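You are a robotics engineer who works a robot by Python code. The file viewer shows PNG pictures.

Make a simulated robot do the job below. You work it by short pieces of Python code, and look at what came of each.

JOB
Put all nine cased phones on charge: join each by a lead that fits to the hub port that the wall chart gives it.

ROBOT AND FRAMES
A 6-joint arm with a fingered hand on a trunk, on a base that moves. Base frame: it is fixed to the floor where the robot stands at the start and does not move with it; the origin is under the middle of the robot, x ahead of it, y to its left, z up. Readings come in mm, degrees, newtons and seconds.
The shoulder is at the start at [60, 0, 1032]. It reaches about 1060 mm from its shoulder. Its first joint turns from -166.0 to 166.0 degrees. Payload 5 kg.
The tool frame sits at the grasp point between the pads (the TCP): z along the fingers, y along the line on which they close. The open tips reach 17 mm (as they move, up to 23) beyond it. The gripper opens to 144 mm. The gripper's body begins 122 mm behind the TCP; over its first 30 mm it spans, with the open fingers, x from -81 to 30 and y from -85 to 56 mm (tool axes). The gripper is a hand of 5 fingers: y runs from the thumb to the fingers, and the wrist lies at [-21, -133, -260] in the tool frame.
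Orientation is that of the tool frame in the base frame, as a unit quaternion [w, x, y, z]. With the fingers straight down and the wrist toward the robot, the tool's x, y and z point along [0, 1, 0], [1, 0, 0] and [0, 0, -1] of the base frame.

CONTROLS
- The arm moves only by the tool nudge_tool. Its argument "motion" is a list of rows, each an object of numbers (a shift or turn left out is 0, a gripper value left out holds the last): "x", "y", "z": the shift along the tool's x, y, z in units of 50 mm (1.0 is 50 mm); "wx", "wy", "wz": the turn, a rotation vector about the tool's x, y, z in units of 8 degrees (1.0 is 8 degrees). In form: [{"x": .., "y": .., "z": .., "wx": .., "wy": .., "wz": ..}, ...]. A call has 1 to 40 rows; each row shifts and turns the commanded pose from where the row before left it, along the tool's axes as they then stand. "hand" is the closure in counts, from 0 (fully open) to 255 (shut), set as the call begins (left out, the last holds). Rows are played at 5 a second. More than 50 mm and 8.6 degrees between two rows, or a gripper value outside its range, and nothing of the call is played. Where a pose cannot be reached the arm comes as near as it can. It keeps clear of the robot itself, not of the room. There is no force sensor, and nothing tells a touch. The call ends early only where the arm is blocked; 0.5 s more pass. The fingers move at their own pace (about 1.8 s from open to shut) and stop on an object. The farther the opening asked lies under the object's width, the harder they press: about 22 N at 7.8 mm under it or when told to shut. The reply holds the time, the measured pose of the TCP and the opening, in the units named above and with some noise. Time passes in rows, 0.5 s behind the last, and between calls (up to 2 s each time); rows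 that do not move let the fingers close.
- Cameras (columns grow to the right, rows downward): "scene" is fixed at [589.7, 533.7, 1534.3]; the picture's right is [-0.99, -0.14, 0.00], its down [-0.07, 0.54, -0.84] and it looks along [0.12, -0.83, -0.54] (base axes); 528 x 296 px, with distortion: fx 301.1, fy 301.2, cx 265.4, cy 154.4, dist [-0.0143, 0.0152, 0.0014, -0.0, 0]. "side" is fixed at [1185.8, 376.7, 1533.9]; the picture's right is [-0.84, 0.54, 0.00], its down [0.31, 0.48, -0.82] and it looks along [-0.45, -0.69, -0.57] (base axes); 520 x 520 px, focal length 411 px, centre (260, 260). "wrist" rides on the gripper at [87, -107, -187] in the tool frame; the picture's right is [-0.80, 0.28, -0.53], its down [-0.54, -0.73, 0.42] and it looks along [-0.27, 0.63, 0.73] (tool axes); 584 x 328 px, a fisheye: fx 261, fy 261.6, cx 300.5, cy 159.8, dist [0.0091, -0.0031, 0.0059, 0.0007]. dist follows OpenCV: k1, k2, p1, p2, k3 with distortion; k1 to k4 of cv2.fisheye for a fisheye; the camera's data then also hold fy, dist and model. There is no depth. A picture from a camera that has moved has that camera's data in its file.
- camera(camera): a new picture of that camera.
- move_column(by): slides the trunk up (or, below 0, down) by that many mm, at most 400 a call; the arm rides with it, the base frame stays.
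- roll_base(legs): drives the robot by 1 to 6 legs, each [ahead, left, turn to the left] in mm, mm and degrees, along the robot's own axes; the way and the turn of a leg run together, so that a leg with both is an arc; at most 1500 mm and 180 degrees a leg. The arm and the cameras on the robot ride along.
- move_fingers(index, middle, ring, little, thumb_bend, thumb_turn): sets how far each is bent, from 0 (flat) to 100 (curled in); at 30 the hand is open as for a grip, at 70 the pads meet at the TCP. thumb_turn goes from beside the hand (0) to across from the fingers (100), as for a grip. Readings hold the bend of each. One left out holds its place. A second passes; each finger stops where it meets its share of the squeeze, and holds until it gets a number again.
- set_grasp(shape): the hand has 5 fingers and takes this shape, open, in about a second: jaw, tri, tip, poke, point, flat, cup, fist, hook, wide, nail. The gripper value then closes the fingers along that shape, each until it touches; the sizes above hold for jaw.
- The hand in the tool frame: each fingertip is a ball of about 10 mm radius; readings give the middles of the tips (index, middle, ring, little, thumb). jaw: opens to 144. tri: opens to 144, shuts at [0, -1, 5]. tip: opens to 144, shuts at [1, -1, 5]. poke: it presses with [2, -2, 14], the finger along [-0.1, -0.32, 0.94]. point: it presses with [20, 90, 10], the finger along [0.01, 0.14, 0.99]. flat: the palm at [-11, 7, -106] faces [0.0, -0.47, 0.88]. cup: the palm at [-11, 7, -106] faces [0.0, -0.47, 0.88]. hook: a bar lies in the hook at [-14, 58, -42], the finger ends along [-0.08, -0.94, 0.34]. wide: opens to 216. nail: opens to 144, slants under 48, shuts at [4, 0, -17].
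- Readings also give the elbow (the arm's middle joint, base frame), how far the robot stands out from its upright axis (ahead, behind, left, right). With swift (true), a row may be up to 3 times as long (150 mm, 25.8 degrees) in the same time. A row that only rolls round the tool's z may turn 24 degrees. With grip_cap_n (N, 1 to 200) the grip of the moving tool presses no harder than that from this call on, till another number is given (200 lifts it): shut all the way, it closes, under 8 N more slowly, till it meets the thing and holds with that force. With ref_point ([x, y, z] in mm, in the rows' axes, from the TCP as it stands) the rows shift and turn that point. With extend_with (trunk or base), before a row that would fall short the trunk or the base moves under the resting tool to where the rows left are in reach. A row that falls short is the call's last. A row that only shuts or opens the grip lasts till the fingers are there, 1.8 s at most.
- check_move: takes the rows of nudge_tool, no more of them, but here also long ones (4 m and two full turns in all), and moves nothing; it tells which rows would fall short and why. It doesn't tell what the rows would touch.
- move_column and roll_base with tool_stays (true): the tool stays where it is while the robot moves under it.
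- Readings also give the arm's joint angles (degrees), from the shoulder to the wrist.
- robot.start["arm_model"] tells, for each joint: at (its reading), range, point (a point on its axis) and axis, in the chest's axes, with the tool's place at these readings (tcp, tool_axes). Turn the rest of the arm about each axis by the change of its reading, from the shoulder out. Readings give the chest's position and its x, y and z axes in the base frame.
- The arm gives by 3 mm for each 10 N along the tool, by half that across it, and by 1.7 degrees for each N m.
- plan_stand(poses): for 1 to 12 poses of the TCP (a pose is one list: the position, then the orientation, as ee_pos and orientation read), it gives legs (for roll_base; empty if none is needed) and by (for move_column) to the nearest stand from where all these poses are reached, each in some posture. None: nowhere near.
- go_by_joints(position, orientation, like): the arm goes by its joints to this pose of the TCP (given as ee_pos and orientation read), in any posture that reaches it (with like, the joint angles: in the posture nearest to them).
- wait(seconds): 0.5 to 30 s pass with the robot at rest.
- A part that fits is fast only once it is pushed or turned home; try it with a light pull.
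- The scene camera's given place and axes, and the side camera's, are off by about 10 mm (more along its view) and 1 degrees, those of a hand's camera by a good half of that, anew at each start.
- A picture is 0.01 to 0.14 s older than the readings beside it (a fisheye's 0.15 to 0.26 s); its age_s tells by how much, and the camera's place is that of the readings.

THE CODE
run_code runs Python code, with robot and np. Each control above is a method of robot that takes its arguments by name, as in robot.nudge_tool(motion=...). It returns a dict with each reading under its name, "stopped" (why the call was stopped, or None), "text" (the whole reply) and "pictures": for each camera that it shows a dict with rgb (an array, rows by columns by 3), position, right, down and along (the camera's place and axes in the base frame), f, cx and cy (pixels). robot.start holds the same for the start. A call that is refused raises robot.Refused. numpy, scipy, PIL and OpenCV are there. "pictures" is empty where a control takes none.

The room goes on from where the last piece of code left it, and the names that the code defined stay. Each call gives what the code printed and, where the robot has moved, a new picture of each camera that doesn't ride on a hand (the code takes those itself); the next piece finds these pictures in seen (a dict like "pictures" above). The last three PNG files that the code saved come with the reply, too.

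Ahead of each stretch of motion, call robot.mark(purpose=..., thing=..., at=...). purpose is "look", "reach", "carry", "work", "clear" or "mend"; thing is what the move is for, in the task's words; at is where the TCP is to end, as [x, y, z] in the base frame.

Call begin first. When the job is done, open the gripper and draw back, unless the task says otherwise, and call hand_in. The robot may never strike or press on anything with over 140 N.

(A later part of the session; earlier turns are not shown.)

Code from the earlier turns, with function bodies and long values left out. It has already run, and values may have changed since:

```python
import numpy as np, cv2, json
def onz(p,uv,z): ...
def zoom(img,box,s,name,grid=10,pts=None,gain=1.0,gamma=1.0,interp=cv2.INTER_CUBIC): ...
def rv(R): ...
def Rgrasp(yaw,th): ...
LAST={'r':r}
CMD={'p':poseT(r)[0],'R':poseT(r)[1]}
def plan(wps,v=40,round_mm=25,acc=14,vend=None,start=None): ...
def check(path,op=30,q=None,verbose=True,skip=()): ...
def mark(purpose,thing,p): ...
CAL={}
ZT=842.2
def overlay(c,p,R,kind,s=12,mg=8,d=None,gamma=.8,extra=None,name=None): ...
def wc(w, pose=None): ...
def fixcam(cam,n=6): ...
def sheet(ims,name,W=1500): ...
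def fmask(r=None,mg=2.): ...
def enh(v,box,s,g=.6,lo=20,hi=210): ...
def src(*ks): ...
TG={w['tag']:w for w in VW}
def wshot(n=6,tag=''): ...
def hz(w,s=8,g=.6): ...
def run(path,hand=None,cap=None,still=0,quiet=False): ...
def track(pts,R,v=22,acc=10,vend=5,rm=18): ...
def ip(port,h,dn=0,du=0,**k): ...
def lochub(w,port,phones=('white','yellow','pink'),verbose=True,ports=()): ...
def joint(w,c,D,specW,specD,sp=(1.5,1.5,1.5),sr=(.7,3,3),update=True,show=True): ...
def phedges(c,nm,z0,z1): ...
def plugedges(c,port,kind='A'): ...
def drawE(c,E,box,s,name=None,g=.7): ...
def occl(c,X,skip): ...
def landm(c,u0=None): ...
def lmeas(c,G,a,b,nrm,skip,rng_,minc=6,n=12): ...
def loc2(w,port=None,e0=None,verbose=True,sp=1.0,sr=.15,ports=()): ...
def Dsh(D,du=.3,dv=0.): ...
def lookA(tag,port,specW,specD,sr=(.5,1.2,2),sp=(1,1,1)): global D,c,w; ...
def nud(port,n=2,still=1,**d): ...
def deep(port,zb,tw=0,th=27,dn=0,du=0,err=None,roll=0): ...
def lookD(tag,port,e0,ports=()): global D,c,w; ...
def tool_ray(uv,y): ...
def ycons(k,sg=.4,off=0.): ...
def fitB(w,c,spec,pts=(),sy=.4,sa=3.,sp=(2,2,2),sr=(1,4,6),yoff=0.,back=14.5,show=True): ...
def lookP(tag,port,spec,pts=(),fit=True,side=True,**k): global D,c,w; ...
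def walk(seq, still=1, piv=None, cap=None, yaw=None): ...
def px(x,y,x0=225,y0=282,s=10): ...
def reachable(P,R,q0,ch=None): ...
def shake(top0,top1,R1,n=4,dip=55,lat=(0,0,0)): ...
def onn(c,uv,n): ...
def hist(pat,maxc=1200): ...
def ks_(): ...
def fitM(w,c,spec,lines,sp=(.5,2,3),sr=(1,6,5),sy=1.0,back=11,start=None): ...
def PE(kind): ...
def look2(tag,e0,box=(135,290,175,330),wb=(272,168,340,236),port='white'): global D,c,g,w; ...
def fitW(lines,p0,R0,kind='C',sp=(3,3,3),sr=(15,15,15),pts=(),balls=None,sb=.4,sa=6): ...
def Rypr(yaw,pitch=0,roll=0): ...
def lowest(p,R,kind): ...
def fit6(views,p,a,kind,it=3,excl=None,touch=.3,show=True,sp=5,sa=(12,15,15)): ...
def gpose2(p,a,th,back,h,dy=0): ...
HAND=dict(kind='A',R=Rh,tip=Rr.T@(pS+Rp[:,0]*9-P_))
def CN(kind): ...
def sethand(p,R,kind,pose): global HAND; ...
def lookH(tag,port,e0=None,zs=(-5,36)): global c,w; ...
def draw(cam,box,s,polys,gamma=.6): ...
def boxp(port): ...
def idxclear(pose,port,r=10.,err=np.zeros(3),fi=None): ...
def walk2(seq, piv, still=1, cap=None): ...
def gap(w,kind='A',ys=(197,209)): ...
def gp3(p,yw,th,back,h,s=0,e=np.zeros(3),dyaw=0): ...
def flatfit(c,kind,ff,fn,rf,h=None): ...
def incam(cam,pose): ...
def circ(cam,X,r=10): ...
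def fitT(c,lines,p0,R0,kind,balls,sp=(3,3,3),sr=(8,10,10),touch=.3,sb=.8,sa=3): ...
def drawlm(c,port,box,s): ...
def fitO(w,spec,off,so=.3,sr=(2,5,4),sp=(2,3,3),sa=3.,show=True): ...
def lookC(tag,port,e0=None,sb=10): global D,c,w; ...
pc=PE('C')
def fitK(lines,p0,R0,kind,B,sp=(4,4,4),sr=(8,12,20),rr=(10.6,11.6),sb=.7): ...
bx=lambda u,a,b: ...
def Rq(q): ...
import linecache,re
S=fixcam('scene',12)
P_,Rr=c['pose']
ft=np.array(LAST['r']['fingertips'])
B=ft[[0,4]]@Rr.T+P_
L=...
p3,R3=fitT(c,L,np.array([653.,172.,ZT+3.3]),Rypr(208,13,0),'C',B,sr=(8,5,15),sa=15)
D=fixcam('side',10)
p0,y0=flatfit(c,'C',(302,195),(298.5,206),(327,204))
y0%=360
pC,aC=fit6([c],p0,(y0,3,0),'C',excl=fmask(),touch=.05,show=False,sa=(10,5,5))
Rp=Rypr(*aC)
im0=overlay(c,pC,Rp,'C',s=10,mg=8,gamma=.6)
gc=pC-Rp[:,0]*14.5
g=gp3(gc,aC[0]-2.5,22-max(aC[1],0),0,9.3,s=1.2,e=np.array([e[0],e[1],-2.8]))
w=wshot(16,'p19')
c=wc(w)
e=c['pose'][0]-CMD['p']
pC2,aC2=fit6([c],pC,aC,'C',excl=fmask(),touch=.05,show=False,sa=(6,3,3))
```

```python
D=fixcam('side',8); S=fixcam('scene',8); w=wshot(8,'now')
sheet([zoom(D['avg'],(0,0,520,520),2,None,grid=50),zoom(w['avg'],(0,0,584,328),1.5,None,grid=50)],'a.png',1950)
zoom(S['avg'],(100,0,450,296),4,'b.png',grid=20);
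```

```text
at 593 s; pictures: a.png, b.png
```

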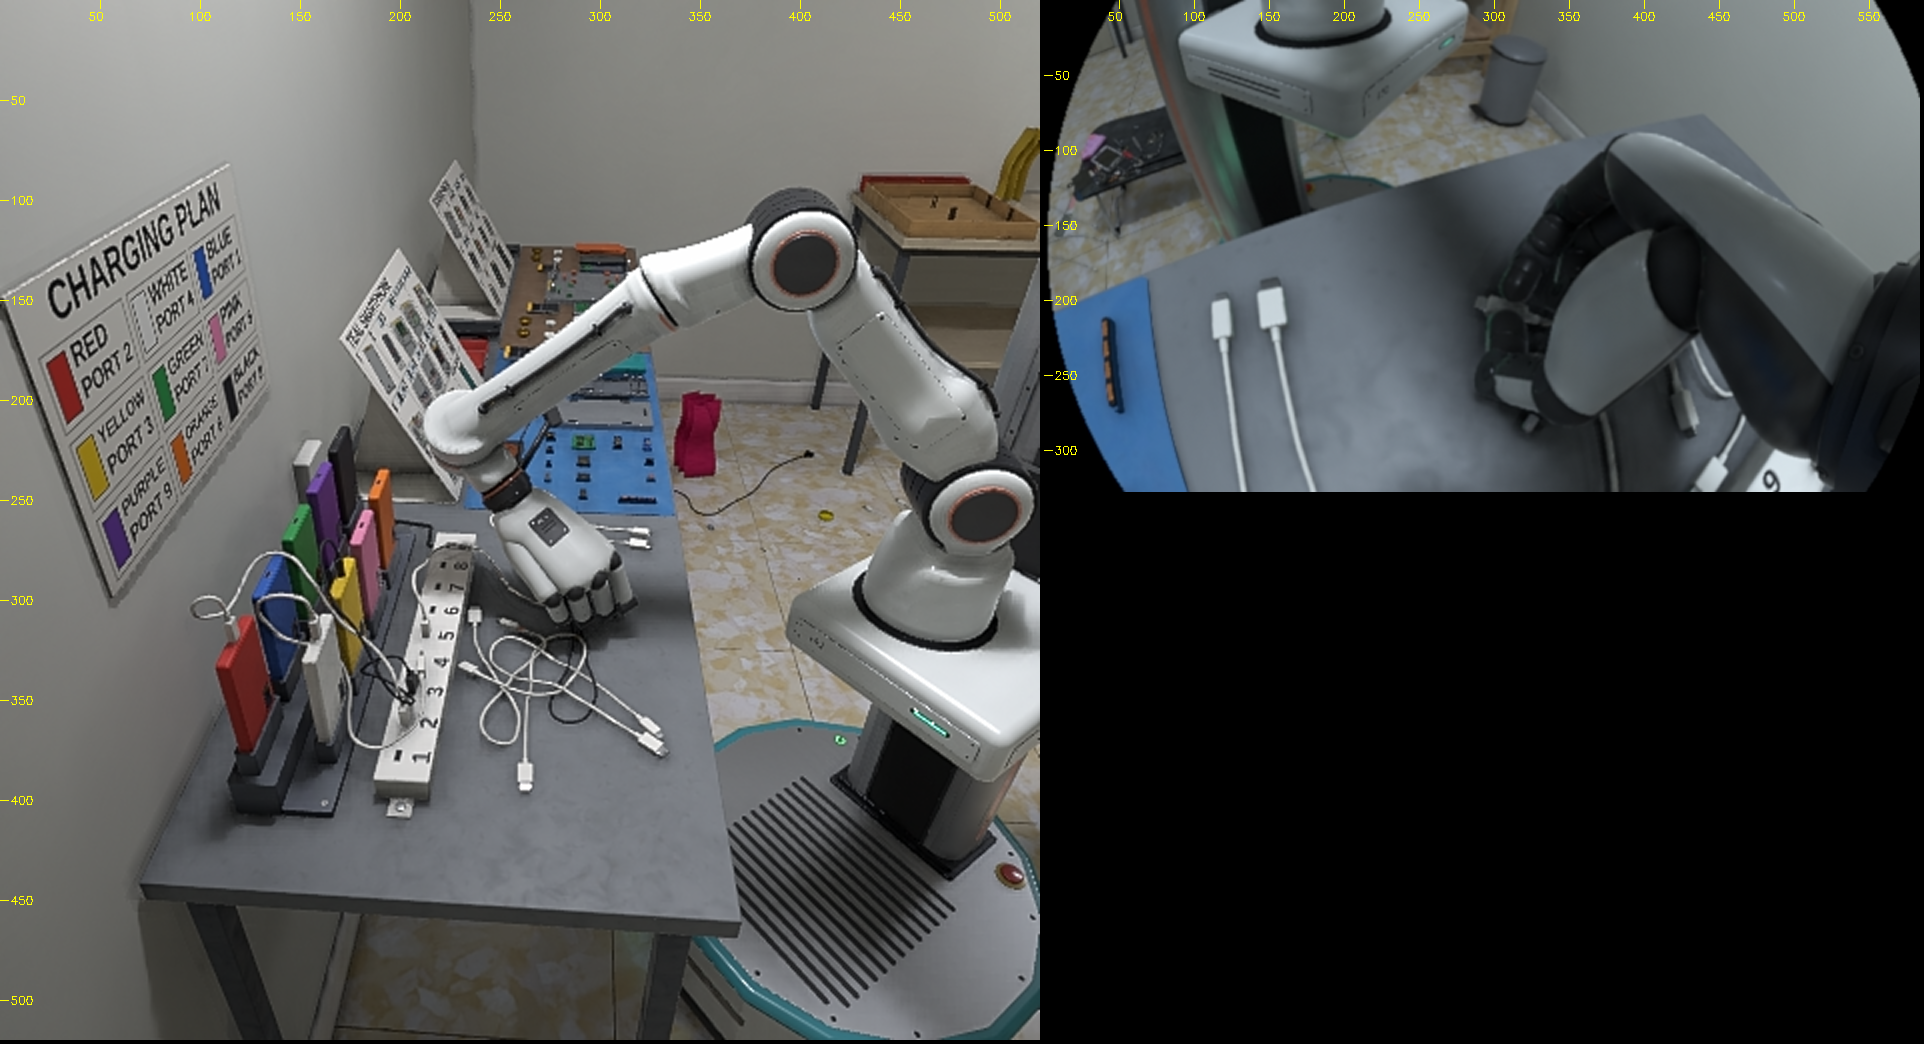

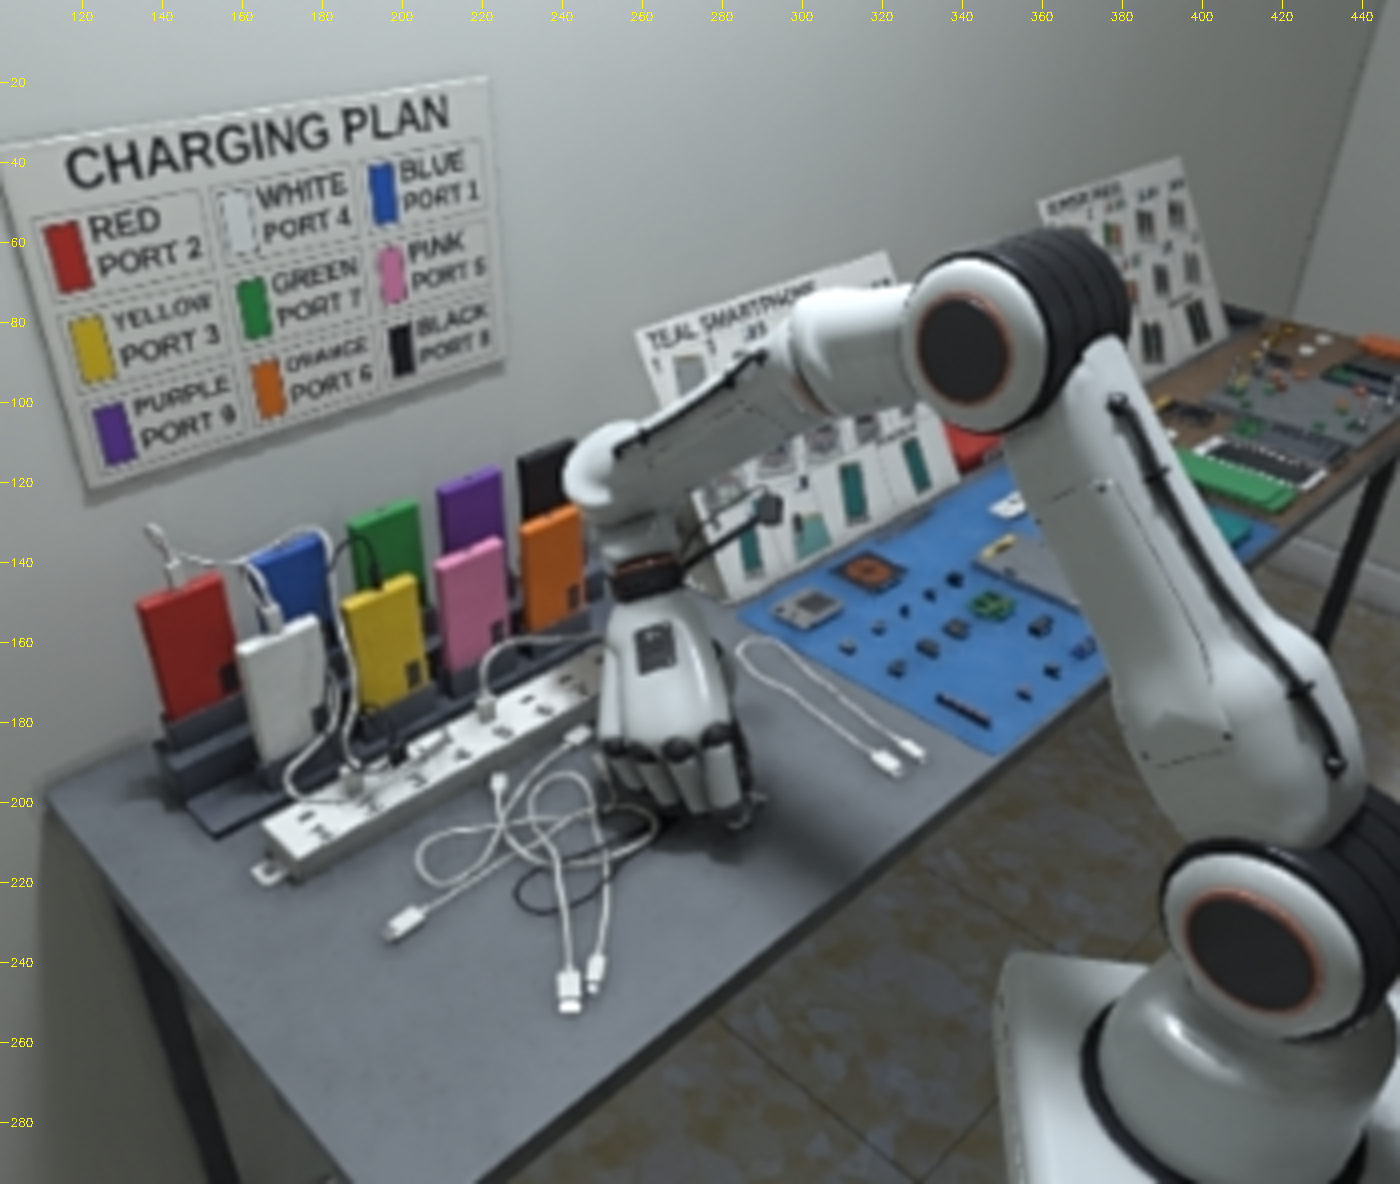

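```python
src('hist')
hist("ip\\('pink'",maxc=900)
```

```text
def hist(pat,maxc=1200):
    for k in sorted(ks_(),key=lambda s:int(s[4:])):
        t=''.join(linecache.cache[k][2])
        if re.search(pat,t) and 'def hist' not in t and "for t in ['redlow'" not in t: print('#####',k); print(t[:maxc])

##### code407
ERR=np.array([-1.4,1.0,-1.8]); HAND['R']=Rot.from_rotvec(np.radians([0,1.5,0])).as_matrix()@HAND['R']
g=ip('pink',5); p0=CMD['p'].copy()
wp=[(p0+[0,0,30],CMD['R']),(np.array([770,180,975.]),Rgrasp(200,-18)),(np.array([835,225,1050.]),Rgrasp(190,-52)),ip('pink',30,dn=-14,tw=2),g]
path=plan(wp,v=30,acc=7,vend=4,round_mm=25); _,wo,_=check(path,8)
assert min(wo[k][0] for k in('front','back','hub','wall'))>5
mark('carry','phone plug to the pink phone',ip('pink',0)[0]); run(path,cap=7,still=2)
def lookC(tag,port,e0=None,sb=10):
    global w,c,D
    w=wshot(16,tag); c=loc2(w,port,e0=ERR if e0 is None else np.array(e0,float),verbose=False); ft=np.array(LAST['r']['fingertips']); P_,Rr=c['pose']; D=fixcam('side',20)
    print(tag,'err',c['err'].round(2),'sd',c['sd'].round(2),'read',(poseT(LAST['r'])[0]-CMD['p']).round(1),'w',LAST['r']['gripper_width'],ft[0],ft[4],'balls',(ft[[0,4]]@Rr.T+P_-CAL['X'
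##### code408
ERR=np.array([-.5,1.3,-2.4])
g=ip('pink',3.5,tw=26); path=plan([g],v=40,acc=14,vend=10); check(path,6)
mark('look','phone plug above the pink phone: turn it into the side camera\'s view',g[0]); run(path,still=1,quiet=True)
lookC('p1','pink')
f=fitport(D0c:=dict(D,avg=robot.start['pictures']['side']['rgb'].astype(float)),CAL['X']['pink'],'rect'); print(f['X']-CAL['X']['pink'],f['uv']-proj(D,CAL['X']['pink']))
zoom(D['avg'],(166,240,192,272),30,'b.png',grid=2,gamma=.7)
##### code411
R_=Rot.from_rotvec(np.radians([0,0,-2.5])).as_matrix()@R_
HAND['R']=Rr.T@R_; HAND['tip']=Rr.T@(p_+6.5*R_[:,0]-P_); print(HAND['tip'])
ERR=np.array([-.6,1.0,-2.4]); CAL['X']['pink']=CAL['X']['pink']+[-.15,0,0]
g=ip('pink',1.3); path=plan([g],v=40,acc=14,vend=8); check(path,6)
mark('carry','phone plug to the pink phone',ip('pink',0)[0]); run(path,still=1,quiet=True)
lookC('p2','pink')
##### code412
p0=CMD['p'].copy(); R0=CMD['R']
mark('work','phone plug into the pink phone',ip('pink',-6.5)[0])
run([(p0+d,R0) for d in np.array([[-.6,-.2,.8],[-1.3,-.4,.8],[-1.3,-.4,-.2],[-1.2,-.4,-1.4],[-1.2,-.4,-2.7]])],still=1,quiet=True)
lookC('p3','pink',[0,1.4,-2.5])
at 593 s; pictures: none, as the robot has not moved
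```

```python
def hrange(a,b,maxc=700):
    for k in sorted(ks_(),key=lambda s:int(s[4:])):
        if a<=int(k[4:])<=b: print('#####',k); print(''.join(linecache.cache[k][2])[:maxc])
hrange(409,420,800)
w=wshot(16,'p19b'); c=wc(w); P_,Rr=c['pose']; print(P_-CMD['p'],LAST['r']['fingertips'])
p0=np.array([648,177.3,ZT+3.3]); R0=Rypr(224)
sheet([overlay(c,p0,R0,'C',s=16,mg=10,gamma=.55)],'a.png',1900)
```

```text
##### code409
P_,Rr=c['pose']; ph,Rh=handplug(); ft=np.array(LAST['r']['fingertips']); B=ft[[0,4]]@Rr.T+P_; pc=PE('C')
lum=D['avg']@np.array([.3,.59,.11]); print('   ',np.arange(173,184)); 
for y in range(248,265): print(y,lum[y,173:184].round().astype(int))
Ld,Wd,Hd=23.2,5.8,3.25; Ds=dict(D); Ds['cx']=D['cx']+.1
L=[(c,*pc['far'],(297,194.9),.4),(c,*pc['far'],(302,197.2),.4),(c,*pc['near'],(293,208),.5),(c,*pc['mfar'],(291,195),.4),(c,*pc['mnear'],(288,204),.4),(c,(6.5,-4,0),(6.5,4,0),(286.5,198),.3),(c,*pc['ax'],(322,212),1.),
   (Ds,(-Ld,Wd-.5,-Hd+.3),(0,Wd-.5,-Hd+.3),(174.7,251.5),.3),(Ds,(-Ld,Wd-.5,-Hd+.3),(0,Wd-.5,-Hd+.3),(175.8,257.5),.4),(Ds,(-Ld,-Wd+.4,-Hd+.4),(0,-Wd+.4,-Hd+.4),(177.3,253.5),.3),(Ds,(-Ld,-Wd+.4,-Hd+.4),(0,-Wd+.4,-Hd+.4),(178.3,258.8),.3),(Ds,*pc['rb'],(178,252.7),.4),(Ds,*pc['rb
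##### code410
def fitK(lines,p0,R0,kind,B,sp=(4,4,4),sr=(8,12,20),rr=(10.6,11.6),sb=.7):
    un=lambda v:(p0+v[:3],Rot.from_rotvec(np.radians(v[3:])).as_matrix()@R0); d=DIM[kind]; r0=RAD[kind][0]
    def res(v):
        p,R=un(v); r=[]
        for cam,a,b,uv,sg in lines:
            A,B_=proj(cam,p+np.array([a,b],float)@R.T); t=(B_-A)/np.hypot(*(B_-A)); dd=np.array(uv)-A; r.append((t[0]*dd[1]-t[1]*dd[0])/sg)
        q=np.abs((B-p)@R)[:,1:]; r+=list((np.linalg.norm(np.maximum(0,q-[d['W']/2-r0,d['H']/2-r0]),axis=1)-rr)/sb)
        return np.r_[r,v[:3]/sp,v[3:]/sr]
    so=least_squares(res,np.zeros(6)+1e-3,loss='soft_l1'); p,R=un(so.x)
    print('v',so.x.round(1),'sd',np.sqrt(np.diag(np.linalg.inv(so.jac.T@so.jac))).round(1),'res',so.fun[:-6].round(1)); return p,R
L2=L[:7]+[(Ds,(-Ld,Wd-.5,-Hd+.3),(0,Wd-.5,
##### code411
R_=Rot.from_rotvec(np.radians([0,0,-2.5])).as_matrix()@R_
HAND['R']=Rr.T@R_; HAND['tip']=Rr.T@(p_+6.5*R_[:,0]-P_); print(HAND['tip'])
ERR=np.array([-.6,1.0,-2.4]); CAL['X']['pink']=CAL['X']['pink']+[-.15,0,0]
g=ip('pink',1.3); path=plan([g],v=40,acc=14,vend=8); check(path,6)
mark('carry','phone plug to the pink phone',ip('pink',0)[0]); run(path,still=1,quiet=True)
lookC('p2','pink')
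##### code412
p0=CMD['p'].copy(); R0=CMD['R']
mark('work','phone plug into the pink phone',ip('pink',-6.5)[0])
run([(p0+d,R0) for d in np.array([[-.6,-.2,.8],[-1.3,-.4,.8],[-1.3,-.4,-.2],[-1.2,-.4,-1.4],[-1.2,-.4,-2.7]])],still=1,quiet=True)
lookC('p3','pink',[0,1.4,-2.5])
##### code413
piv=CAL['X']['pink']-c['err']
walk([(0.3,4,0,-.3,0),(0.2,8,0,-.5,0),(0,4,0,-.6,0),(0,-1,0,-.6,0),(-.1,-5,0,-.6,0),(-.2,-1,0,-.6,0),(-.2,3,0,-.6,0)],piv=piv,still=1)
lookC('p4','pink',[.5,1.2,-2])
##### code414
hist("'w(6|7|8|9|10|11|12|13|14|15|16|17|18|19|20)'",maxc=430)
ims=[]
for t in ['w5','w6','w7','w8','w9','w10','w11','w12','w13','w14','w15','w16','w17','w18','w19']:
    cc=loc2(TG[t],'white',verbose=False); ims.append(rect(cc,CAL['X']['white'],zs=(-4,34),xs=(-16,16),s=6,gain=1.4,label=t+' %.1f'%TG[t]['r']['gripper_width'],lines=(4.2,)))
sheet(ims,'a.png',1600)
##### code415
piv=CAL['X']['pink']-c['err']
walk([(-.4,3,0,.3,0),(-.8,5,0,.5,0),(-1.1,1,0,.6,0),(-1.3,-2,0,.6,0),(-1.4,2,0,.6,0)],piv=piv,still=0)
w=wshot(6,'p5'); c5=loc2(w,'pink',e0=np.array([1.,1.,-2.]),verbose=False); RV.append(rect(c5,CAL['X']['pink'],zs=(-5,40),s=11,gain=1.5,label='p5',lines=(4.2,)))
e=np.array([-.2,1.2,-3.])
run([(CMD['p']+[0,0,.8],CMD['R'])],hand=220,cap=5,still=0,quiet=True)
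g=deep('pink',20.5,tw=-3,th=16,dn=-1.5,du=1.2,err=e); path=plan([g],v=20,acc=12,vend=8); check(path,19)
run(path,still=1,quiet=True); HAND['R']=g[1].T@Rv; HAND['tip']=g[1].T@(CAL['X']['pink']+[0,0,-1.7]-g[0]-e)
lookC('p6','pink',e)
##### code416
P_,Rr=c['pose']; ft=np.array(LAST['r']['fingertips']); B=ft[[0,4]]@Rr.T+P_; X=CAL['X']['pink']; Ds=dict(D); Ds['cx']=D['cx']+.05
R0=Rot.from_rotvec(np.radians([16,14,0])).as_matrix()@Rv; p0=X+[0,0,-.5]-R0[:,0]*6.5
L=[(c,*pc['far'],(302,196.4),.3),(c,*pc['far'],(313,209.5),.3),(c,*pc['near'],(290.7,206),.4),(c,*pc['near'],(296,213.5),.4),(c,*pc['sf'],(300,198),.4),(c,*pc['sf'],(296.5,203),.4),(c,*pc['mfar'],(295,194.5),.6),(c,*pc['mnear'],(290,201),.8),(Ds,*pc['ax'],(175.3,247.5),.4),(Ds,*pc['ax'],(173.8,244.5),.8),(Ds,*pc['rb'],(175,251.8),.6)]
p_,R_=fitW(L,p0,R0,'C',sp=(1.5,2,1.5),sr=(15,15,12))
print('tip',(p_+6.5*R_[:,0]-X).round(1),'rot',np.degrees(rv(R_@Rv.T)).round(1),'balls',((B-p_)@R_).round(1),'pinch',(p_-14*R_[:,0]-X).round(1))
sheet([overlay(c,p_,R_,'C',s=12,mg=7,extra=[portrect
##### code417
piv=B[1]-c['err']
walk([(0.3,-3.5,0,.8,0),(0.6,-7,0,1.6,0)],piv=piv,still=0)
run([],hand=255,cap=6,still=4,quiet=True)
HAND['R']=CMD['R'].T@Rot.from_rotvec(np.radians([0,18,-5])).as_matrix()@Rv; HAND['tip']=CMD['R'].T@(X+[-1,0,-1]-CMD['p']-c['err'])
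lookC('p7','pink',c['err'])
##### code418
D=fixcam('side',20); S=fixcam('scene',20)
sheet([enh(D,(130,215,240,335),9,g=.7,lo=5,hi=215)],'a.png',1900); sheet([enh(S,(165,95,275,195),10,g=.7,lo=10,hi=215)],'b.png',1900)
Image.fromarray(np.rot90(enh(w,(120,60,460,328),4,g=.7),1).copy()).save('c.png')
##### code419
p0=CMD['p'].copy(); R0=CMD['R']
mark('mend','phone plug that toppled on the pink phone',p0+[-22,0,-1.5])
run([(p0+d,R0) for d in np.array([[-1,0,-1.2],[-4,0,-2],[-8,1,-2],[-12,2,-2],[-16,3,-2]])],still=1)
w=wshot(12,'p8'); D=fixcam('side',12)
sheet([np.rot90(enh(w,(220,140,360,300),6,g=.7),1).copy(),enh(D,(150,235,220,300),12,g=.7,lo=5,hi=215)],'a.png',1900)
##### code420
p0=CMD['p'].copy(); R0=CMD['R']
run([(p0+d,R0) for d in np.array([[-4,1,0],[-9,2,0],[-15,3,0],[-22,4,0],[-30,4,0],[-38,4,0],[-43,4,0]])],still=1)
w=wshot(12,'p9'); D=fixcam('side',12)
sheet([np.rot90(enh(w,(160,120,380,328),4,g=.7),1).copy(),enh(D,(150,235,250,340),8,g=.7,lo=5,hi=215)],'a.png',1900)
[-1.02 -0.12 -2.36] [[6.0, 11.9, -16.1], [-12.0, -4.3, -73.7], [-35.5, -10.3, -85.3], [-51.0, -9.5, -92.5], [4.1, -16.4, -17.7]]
at 593 s; pictures: a.png
```

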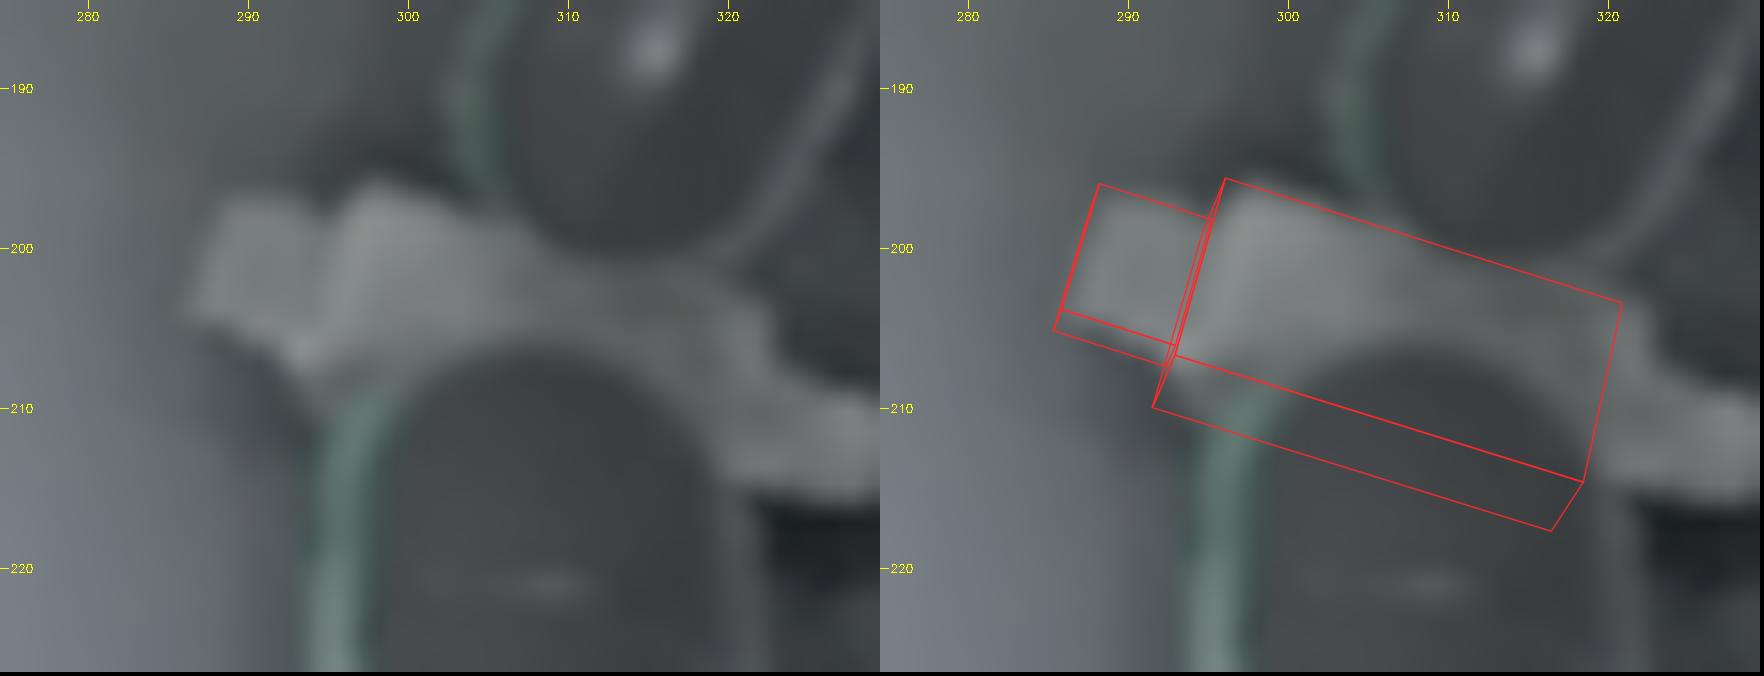

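```python
p0=np.array([648,177.3,ZT+3.3])-R0[:,0]*.55
sethand(p0,R0,'C',c['pose']); HT0=dict(HAND)
# expected creep of the shallow pinch
HAND['tip']=HAND['tip']+HAND['R'][:,2]*0
print(HAND['R'].round(2))
ERR=np.array([-.3,1.2,-2.6])
g=ip('pink',4,tw=14); p0=CMD['p'].copy()
wp=[(p0+[0,0,30],CMD['R']),(np.array([770,180,975.]),Rgrasp(200,-18)),(np.array([835,225,1050.]),Rgrasp(190,-52)),ip('pink',30,dn=-14,tw=10),g]
path=plan(wp,v=30,acc=7,vend=4,round_mm=25); _,wo,_=check(path,8)
assert min(wo[k][0] for k in('front','back','hub','wall'))>5
mark('carry','phone plug to the pink phone',ip('pink',0)[0]); run(path,cap=7,still=2)
lookC('q0','pink')
```

```text
tip [19.95 -2.79 -3.61] rot [0.4 1.2 3.3] pinch [ 4.6 -1.8 -9.6]
[[ 0.93 -0.05  0.36]
 [-0.06 -1.    0.01]
 [ 0.36 -0.03 -0.93]]
rows 25 ikerr 0.0 qend [ 51.  23. 104. -68. -75.   2.] qmin [  40.    4.   92. -129. -114.    2.] qmax [ 55.  35. 114. -68. -69.  87.] dq [2. 4. 3. 6. 4. 7.]
  clear {'table': (6.5, 0, 0), 'front': (7.1, 14, 24), 'back': (41.4, 11, 24)}
t 598.8 at [ 951.09  252.48 1013.4 ] err [ 0.44  1.76 -4.84] rot [ 0.26  0.51 -0.08] w 4.2 tips [5.7, 11.4, -14.4] [2.7, -14.0, -17.7] q [ 51.  23. 104. -68. -75.   2.] cz 1031.4
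q0 err [-0.67  1.15 -2.87] sd [0.22 0.19 0.16] read [ 0.4  1.8 -4.8] w 4.2 [  5.7  11.4 -14.4] [  2.7 -14.  -17.7] balls [[-8.3, 11.6, 21.8], [-4.1, -13.7, 24.3]]
tip-socket [-0.52 -0.04  3.81] lat 0.32 along -0.41 plug rot [ 0.   0.5 13.9]
at 599 s; pictures: scene, side, a.png
```

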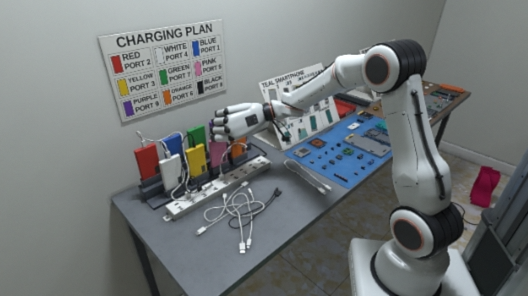

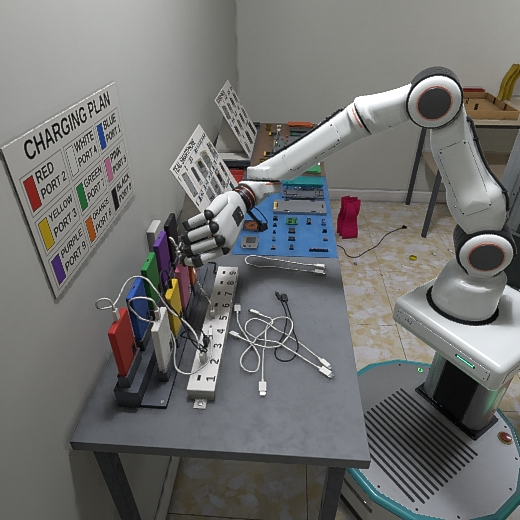

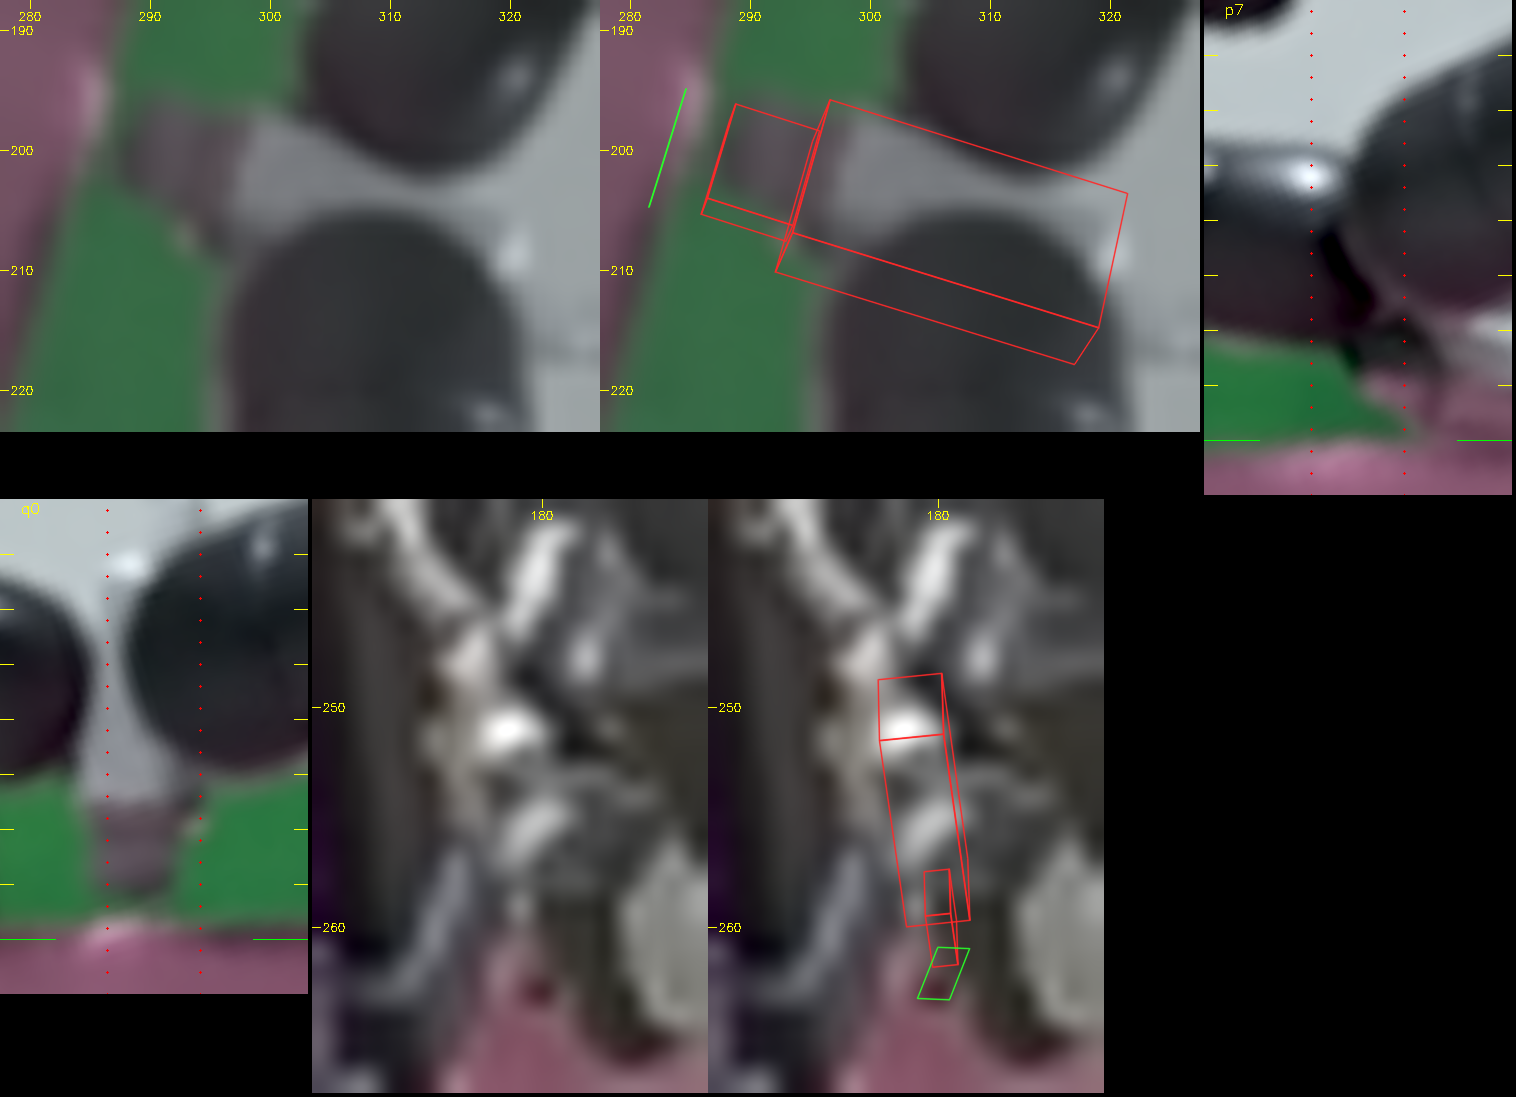

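```python
for t in ['p0','p1','p2','p3','p4','p5','p6','q0']:
    r=TG[t]['r']; print(t,r['gripper_width'],r['fingertips'][0],r['fingertips'][4],(TG[t]['cmd'][0]-CAL['X']['pink']).round(1), np.degrees(rv(TG[t]['cmd'][1]@CMD['R'].T)).round(1))
ims=[hz(TG[t],s=7) for t in ['p0','p1','p2','p3','p4','p5','q0']]
sheet(ims,'a.png',1900)
zoom(D['avg'],(160,232,196,272),26,'b.png',grid=2,gamma=.7);
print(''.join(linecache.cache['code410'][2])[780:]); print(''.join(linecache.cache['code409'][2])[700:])
```

```text
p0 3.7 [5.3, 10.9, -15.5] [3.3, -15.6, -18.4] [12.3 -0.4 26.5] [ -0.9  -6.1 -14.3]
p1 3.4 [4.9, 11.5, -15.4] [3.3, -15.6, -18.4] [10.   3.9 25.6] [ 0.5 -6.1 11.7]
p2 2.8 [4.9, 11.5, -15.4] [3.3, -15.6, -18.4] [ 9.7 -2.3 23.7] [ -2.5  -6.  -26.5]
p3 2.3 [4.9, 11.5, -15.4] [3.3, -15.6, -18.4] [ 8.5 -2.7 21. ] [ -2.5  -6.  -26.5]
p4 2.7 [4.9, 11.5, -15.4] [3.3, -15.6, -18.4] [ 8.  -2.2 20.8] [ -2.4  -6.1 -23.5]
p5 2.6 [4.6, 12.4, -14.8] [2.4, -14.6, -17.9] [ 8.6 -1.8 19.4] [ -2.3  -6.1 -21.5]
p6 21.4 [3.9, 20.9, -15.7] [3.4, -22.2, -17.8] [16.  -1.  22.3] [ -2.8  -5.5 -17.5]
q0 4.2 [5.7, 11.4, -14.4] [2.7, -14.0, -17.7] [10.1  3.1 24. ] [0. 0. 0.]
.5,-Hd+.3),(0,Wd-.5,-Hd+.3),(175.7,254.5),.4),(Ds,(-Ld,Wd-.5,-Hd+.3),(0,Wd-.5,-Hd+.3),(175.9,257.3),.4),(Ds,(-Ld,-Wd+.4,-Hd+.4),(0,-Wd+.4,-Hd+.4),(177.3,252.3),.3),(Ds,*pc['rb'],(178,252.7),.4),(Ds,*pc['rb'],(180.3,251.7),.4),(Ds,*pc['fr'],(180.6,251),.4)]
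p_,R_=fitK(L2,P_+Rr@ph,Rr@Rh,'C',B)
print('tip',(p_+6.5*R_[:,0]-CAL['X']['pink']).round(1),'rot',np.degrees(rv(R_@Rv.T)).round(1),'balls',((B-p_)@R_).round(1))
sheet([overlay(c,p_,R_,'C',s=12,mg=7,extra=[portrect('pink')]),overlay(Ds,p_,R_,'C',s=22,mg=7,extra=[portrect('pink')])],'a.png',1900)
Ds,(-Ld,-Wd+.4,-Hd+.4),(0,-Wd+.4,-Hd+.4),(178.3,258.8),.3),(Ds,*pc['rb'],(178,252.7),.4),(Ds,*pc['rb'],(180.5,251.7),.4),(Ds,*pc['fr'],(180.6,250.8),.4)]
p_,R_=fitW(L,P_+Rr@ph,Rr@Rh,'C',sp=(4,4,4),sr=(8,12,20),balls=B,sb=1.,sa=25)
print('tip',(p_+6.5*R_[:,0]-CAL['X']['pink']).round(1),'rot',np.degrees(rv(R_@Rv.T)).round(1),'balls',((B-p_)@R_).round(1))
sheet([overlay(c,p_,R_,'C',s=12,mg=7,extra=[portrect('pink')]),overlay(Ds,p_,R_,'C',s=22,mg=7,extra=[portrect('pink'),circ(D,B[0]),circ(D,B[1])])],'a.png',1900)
at 599 s; pictures: a.png, b.png
```

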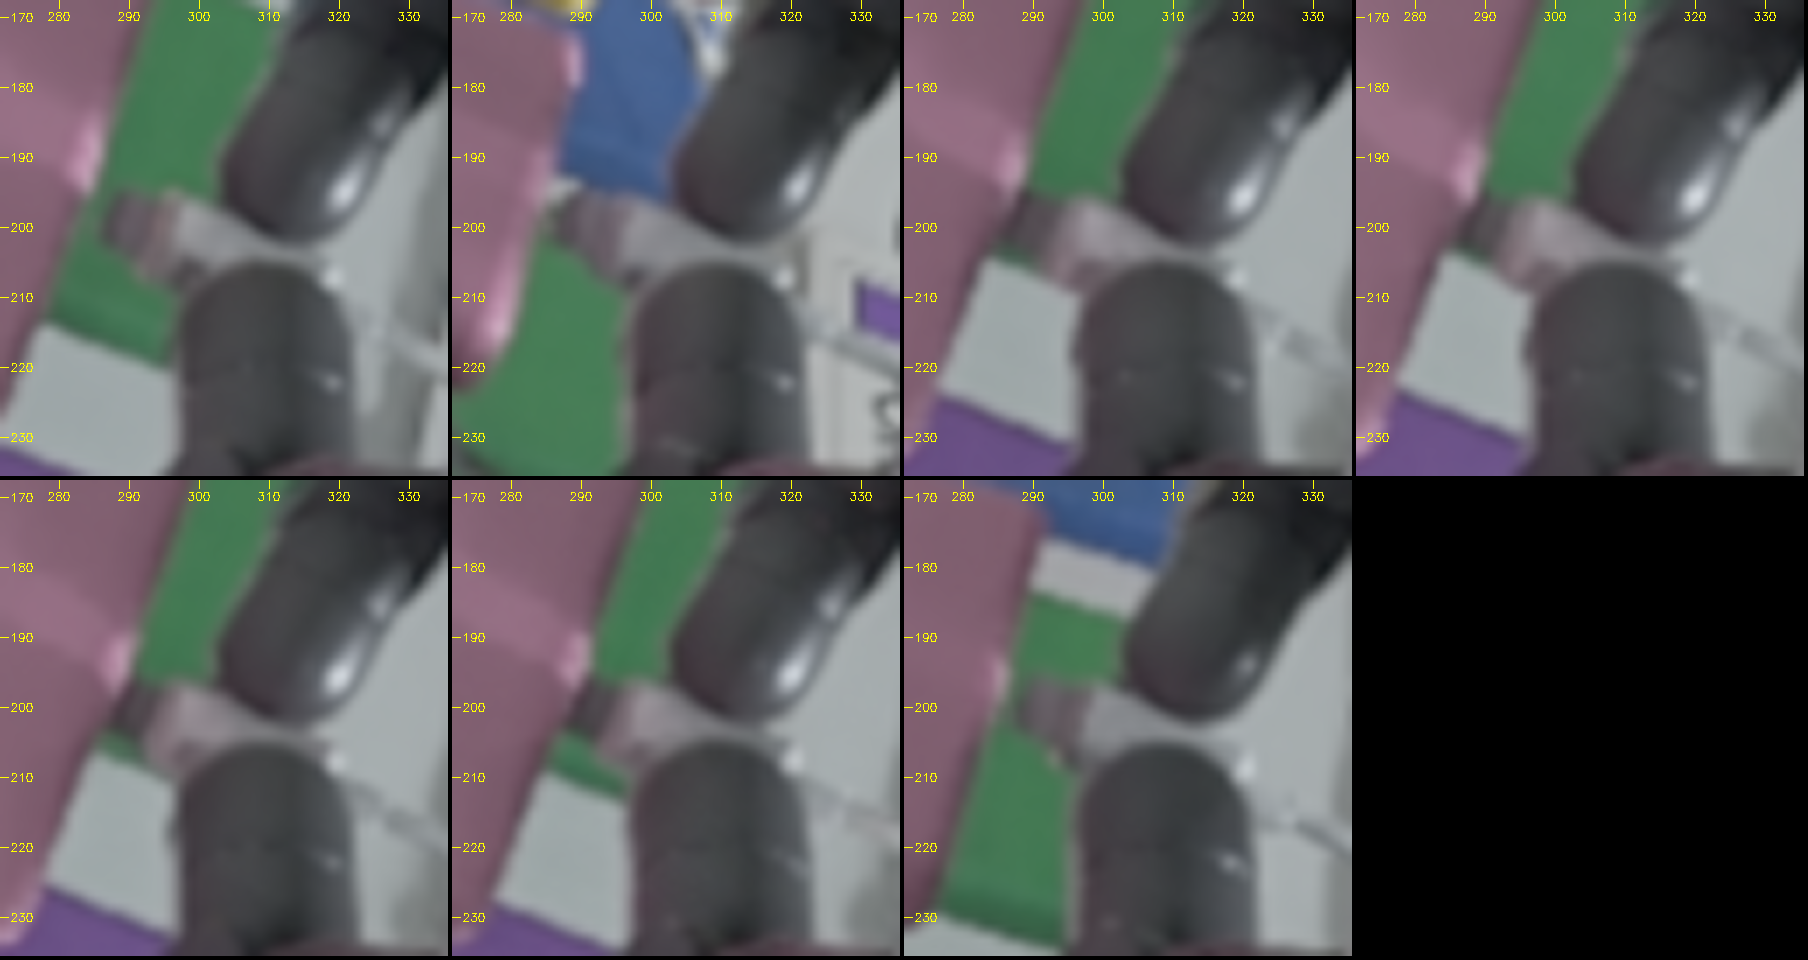

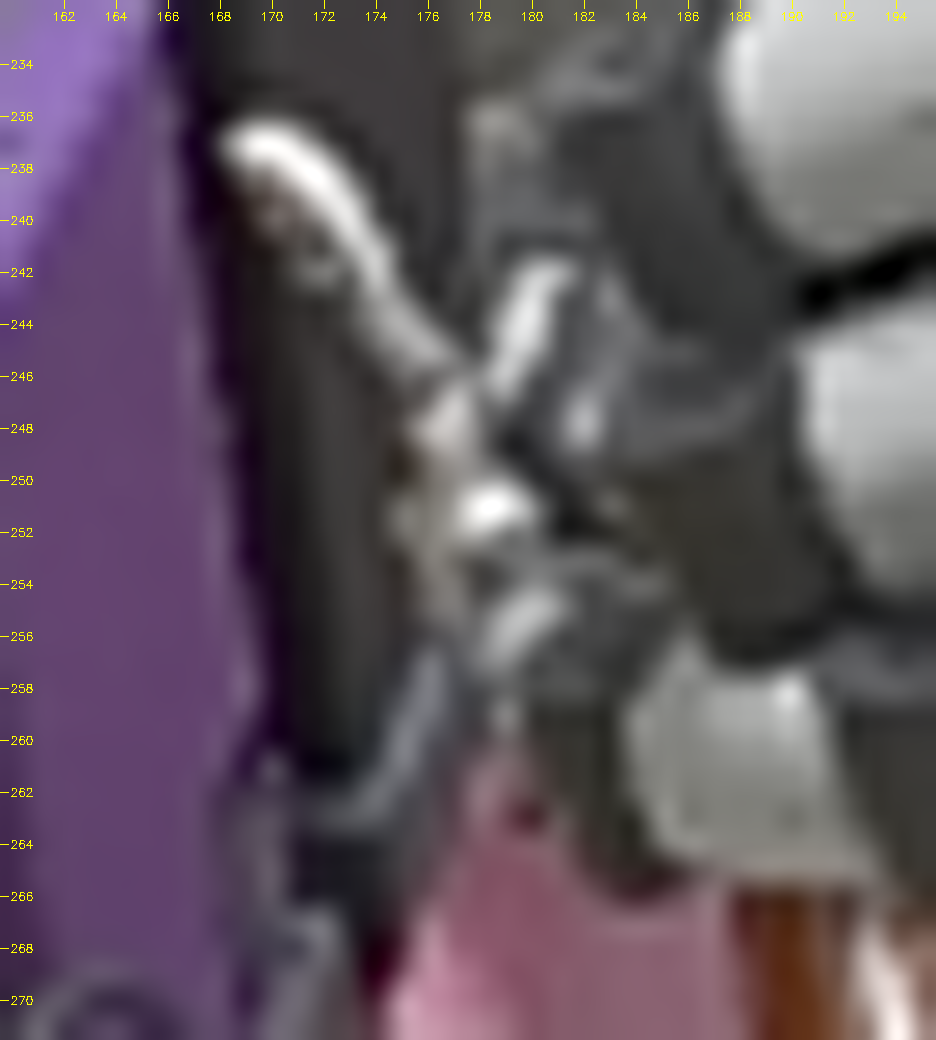

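```python
def chroma(w,box,s,g=.6):
    a=w['avg'][box[1]:box[3],box[0]:box[2]]; l=a@np.array([.3,.59,.11]); lo,hi=np.percentile(l,[3,97])
    im=np.clip((l-lo)/(hi-lo),0,1)[...,None].repeat(3,2)*255
    full=np.zeros(w['avg'].shape); full[box[1]:box[3],box[0]:box[2]]=im
    return zoom(full,box,s,None,grid=2)
box=(282,190,304,214)
sheet([zoom(TG[t]['avg'],box,28,None,grid=2,gamma=.6,gain=1.6) for t in['p1','q0']]+[chroma(TG['q0'],box,28)],'a.png',1900)
lum=D['avg']@np.array([.3,.59,.11]); print('   ',np.arange(173,184)); 
for y in range(244,265): print(y,lum[y,173:184].round().astype(int))
sheet([zoom(TG['q0']['avg'],(296,190,345,225),20,None,grid=5,gamma=1.,gain=1.5)],'b.png')
```

```text
[173 174 175 176 177 178 179 180 181 182 183]
244 [ 47 104 149  91  34  49 167 209  64  55  74]
245 [ 27  64 109 147  85  52 170 149  54  60  77]
246 [ 28  27  69  68  98 109 169  65  47  72  88]
247 [ 32  26  40  81 176  89  86  40  60 125  75]
248 [ 33  28  53 149 171  85  31  33  72 148  64]
249 [ 33  29  25  88 129  84  27  21  48  68  46]
250 [ 33  28  28  71 108 133 116  33  22  39  38]
251 [ 33  31  76  86 136 252 230 109  23  25  63]
252 [ 33  31  74  92 129 156  95  77  18  16  23]
253 [35 29 32 91 76 56 72 82 69 69 58]
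254 [ 34  31  27  71  85  38  61 108  78  45  53]
255 [ 32  31  28  66  87  69 134 169 108  47  42]
256 [ 29  31  25  44  62  87 152 108  47  41  39]
257 [ 28  28  30  82  55  87 101  48  47  38  27]
258 [25 26 46 92 49 47 66 46 49 47 29]
259 [22 27 72 83 46 41 97 31 26 24 25]
260 [16 29 95 57 42 41 70 36 27 27 24]
261 [12 46 85 46 42 71 79 47 28 27 22]
262 [37 76 53 44 43 93 69 46 34 29 24]
263 [53 56 40 47 46 81 52 26 56 30 23]
264 [16 23 38 47 54 68 68 69 66 31 26]
at 599 s; pictures: a.png, b.png
```

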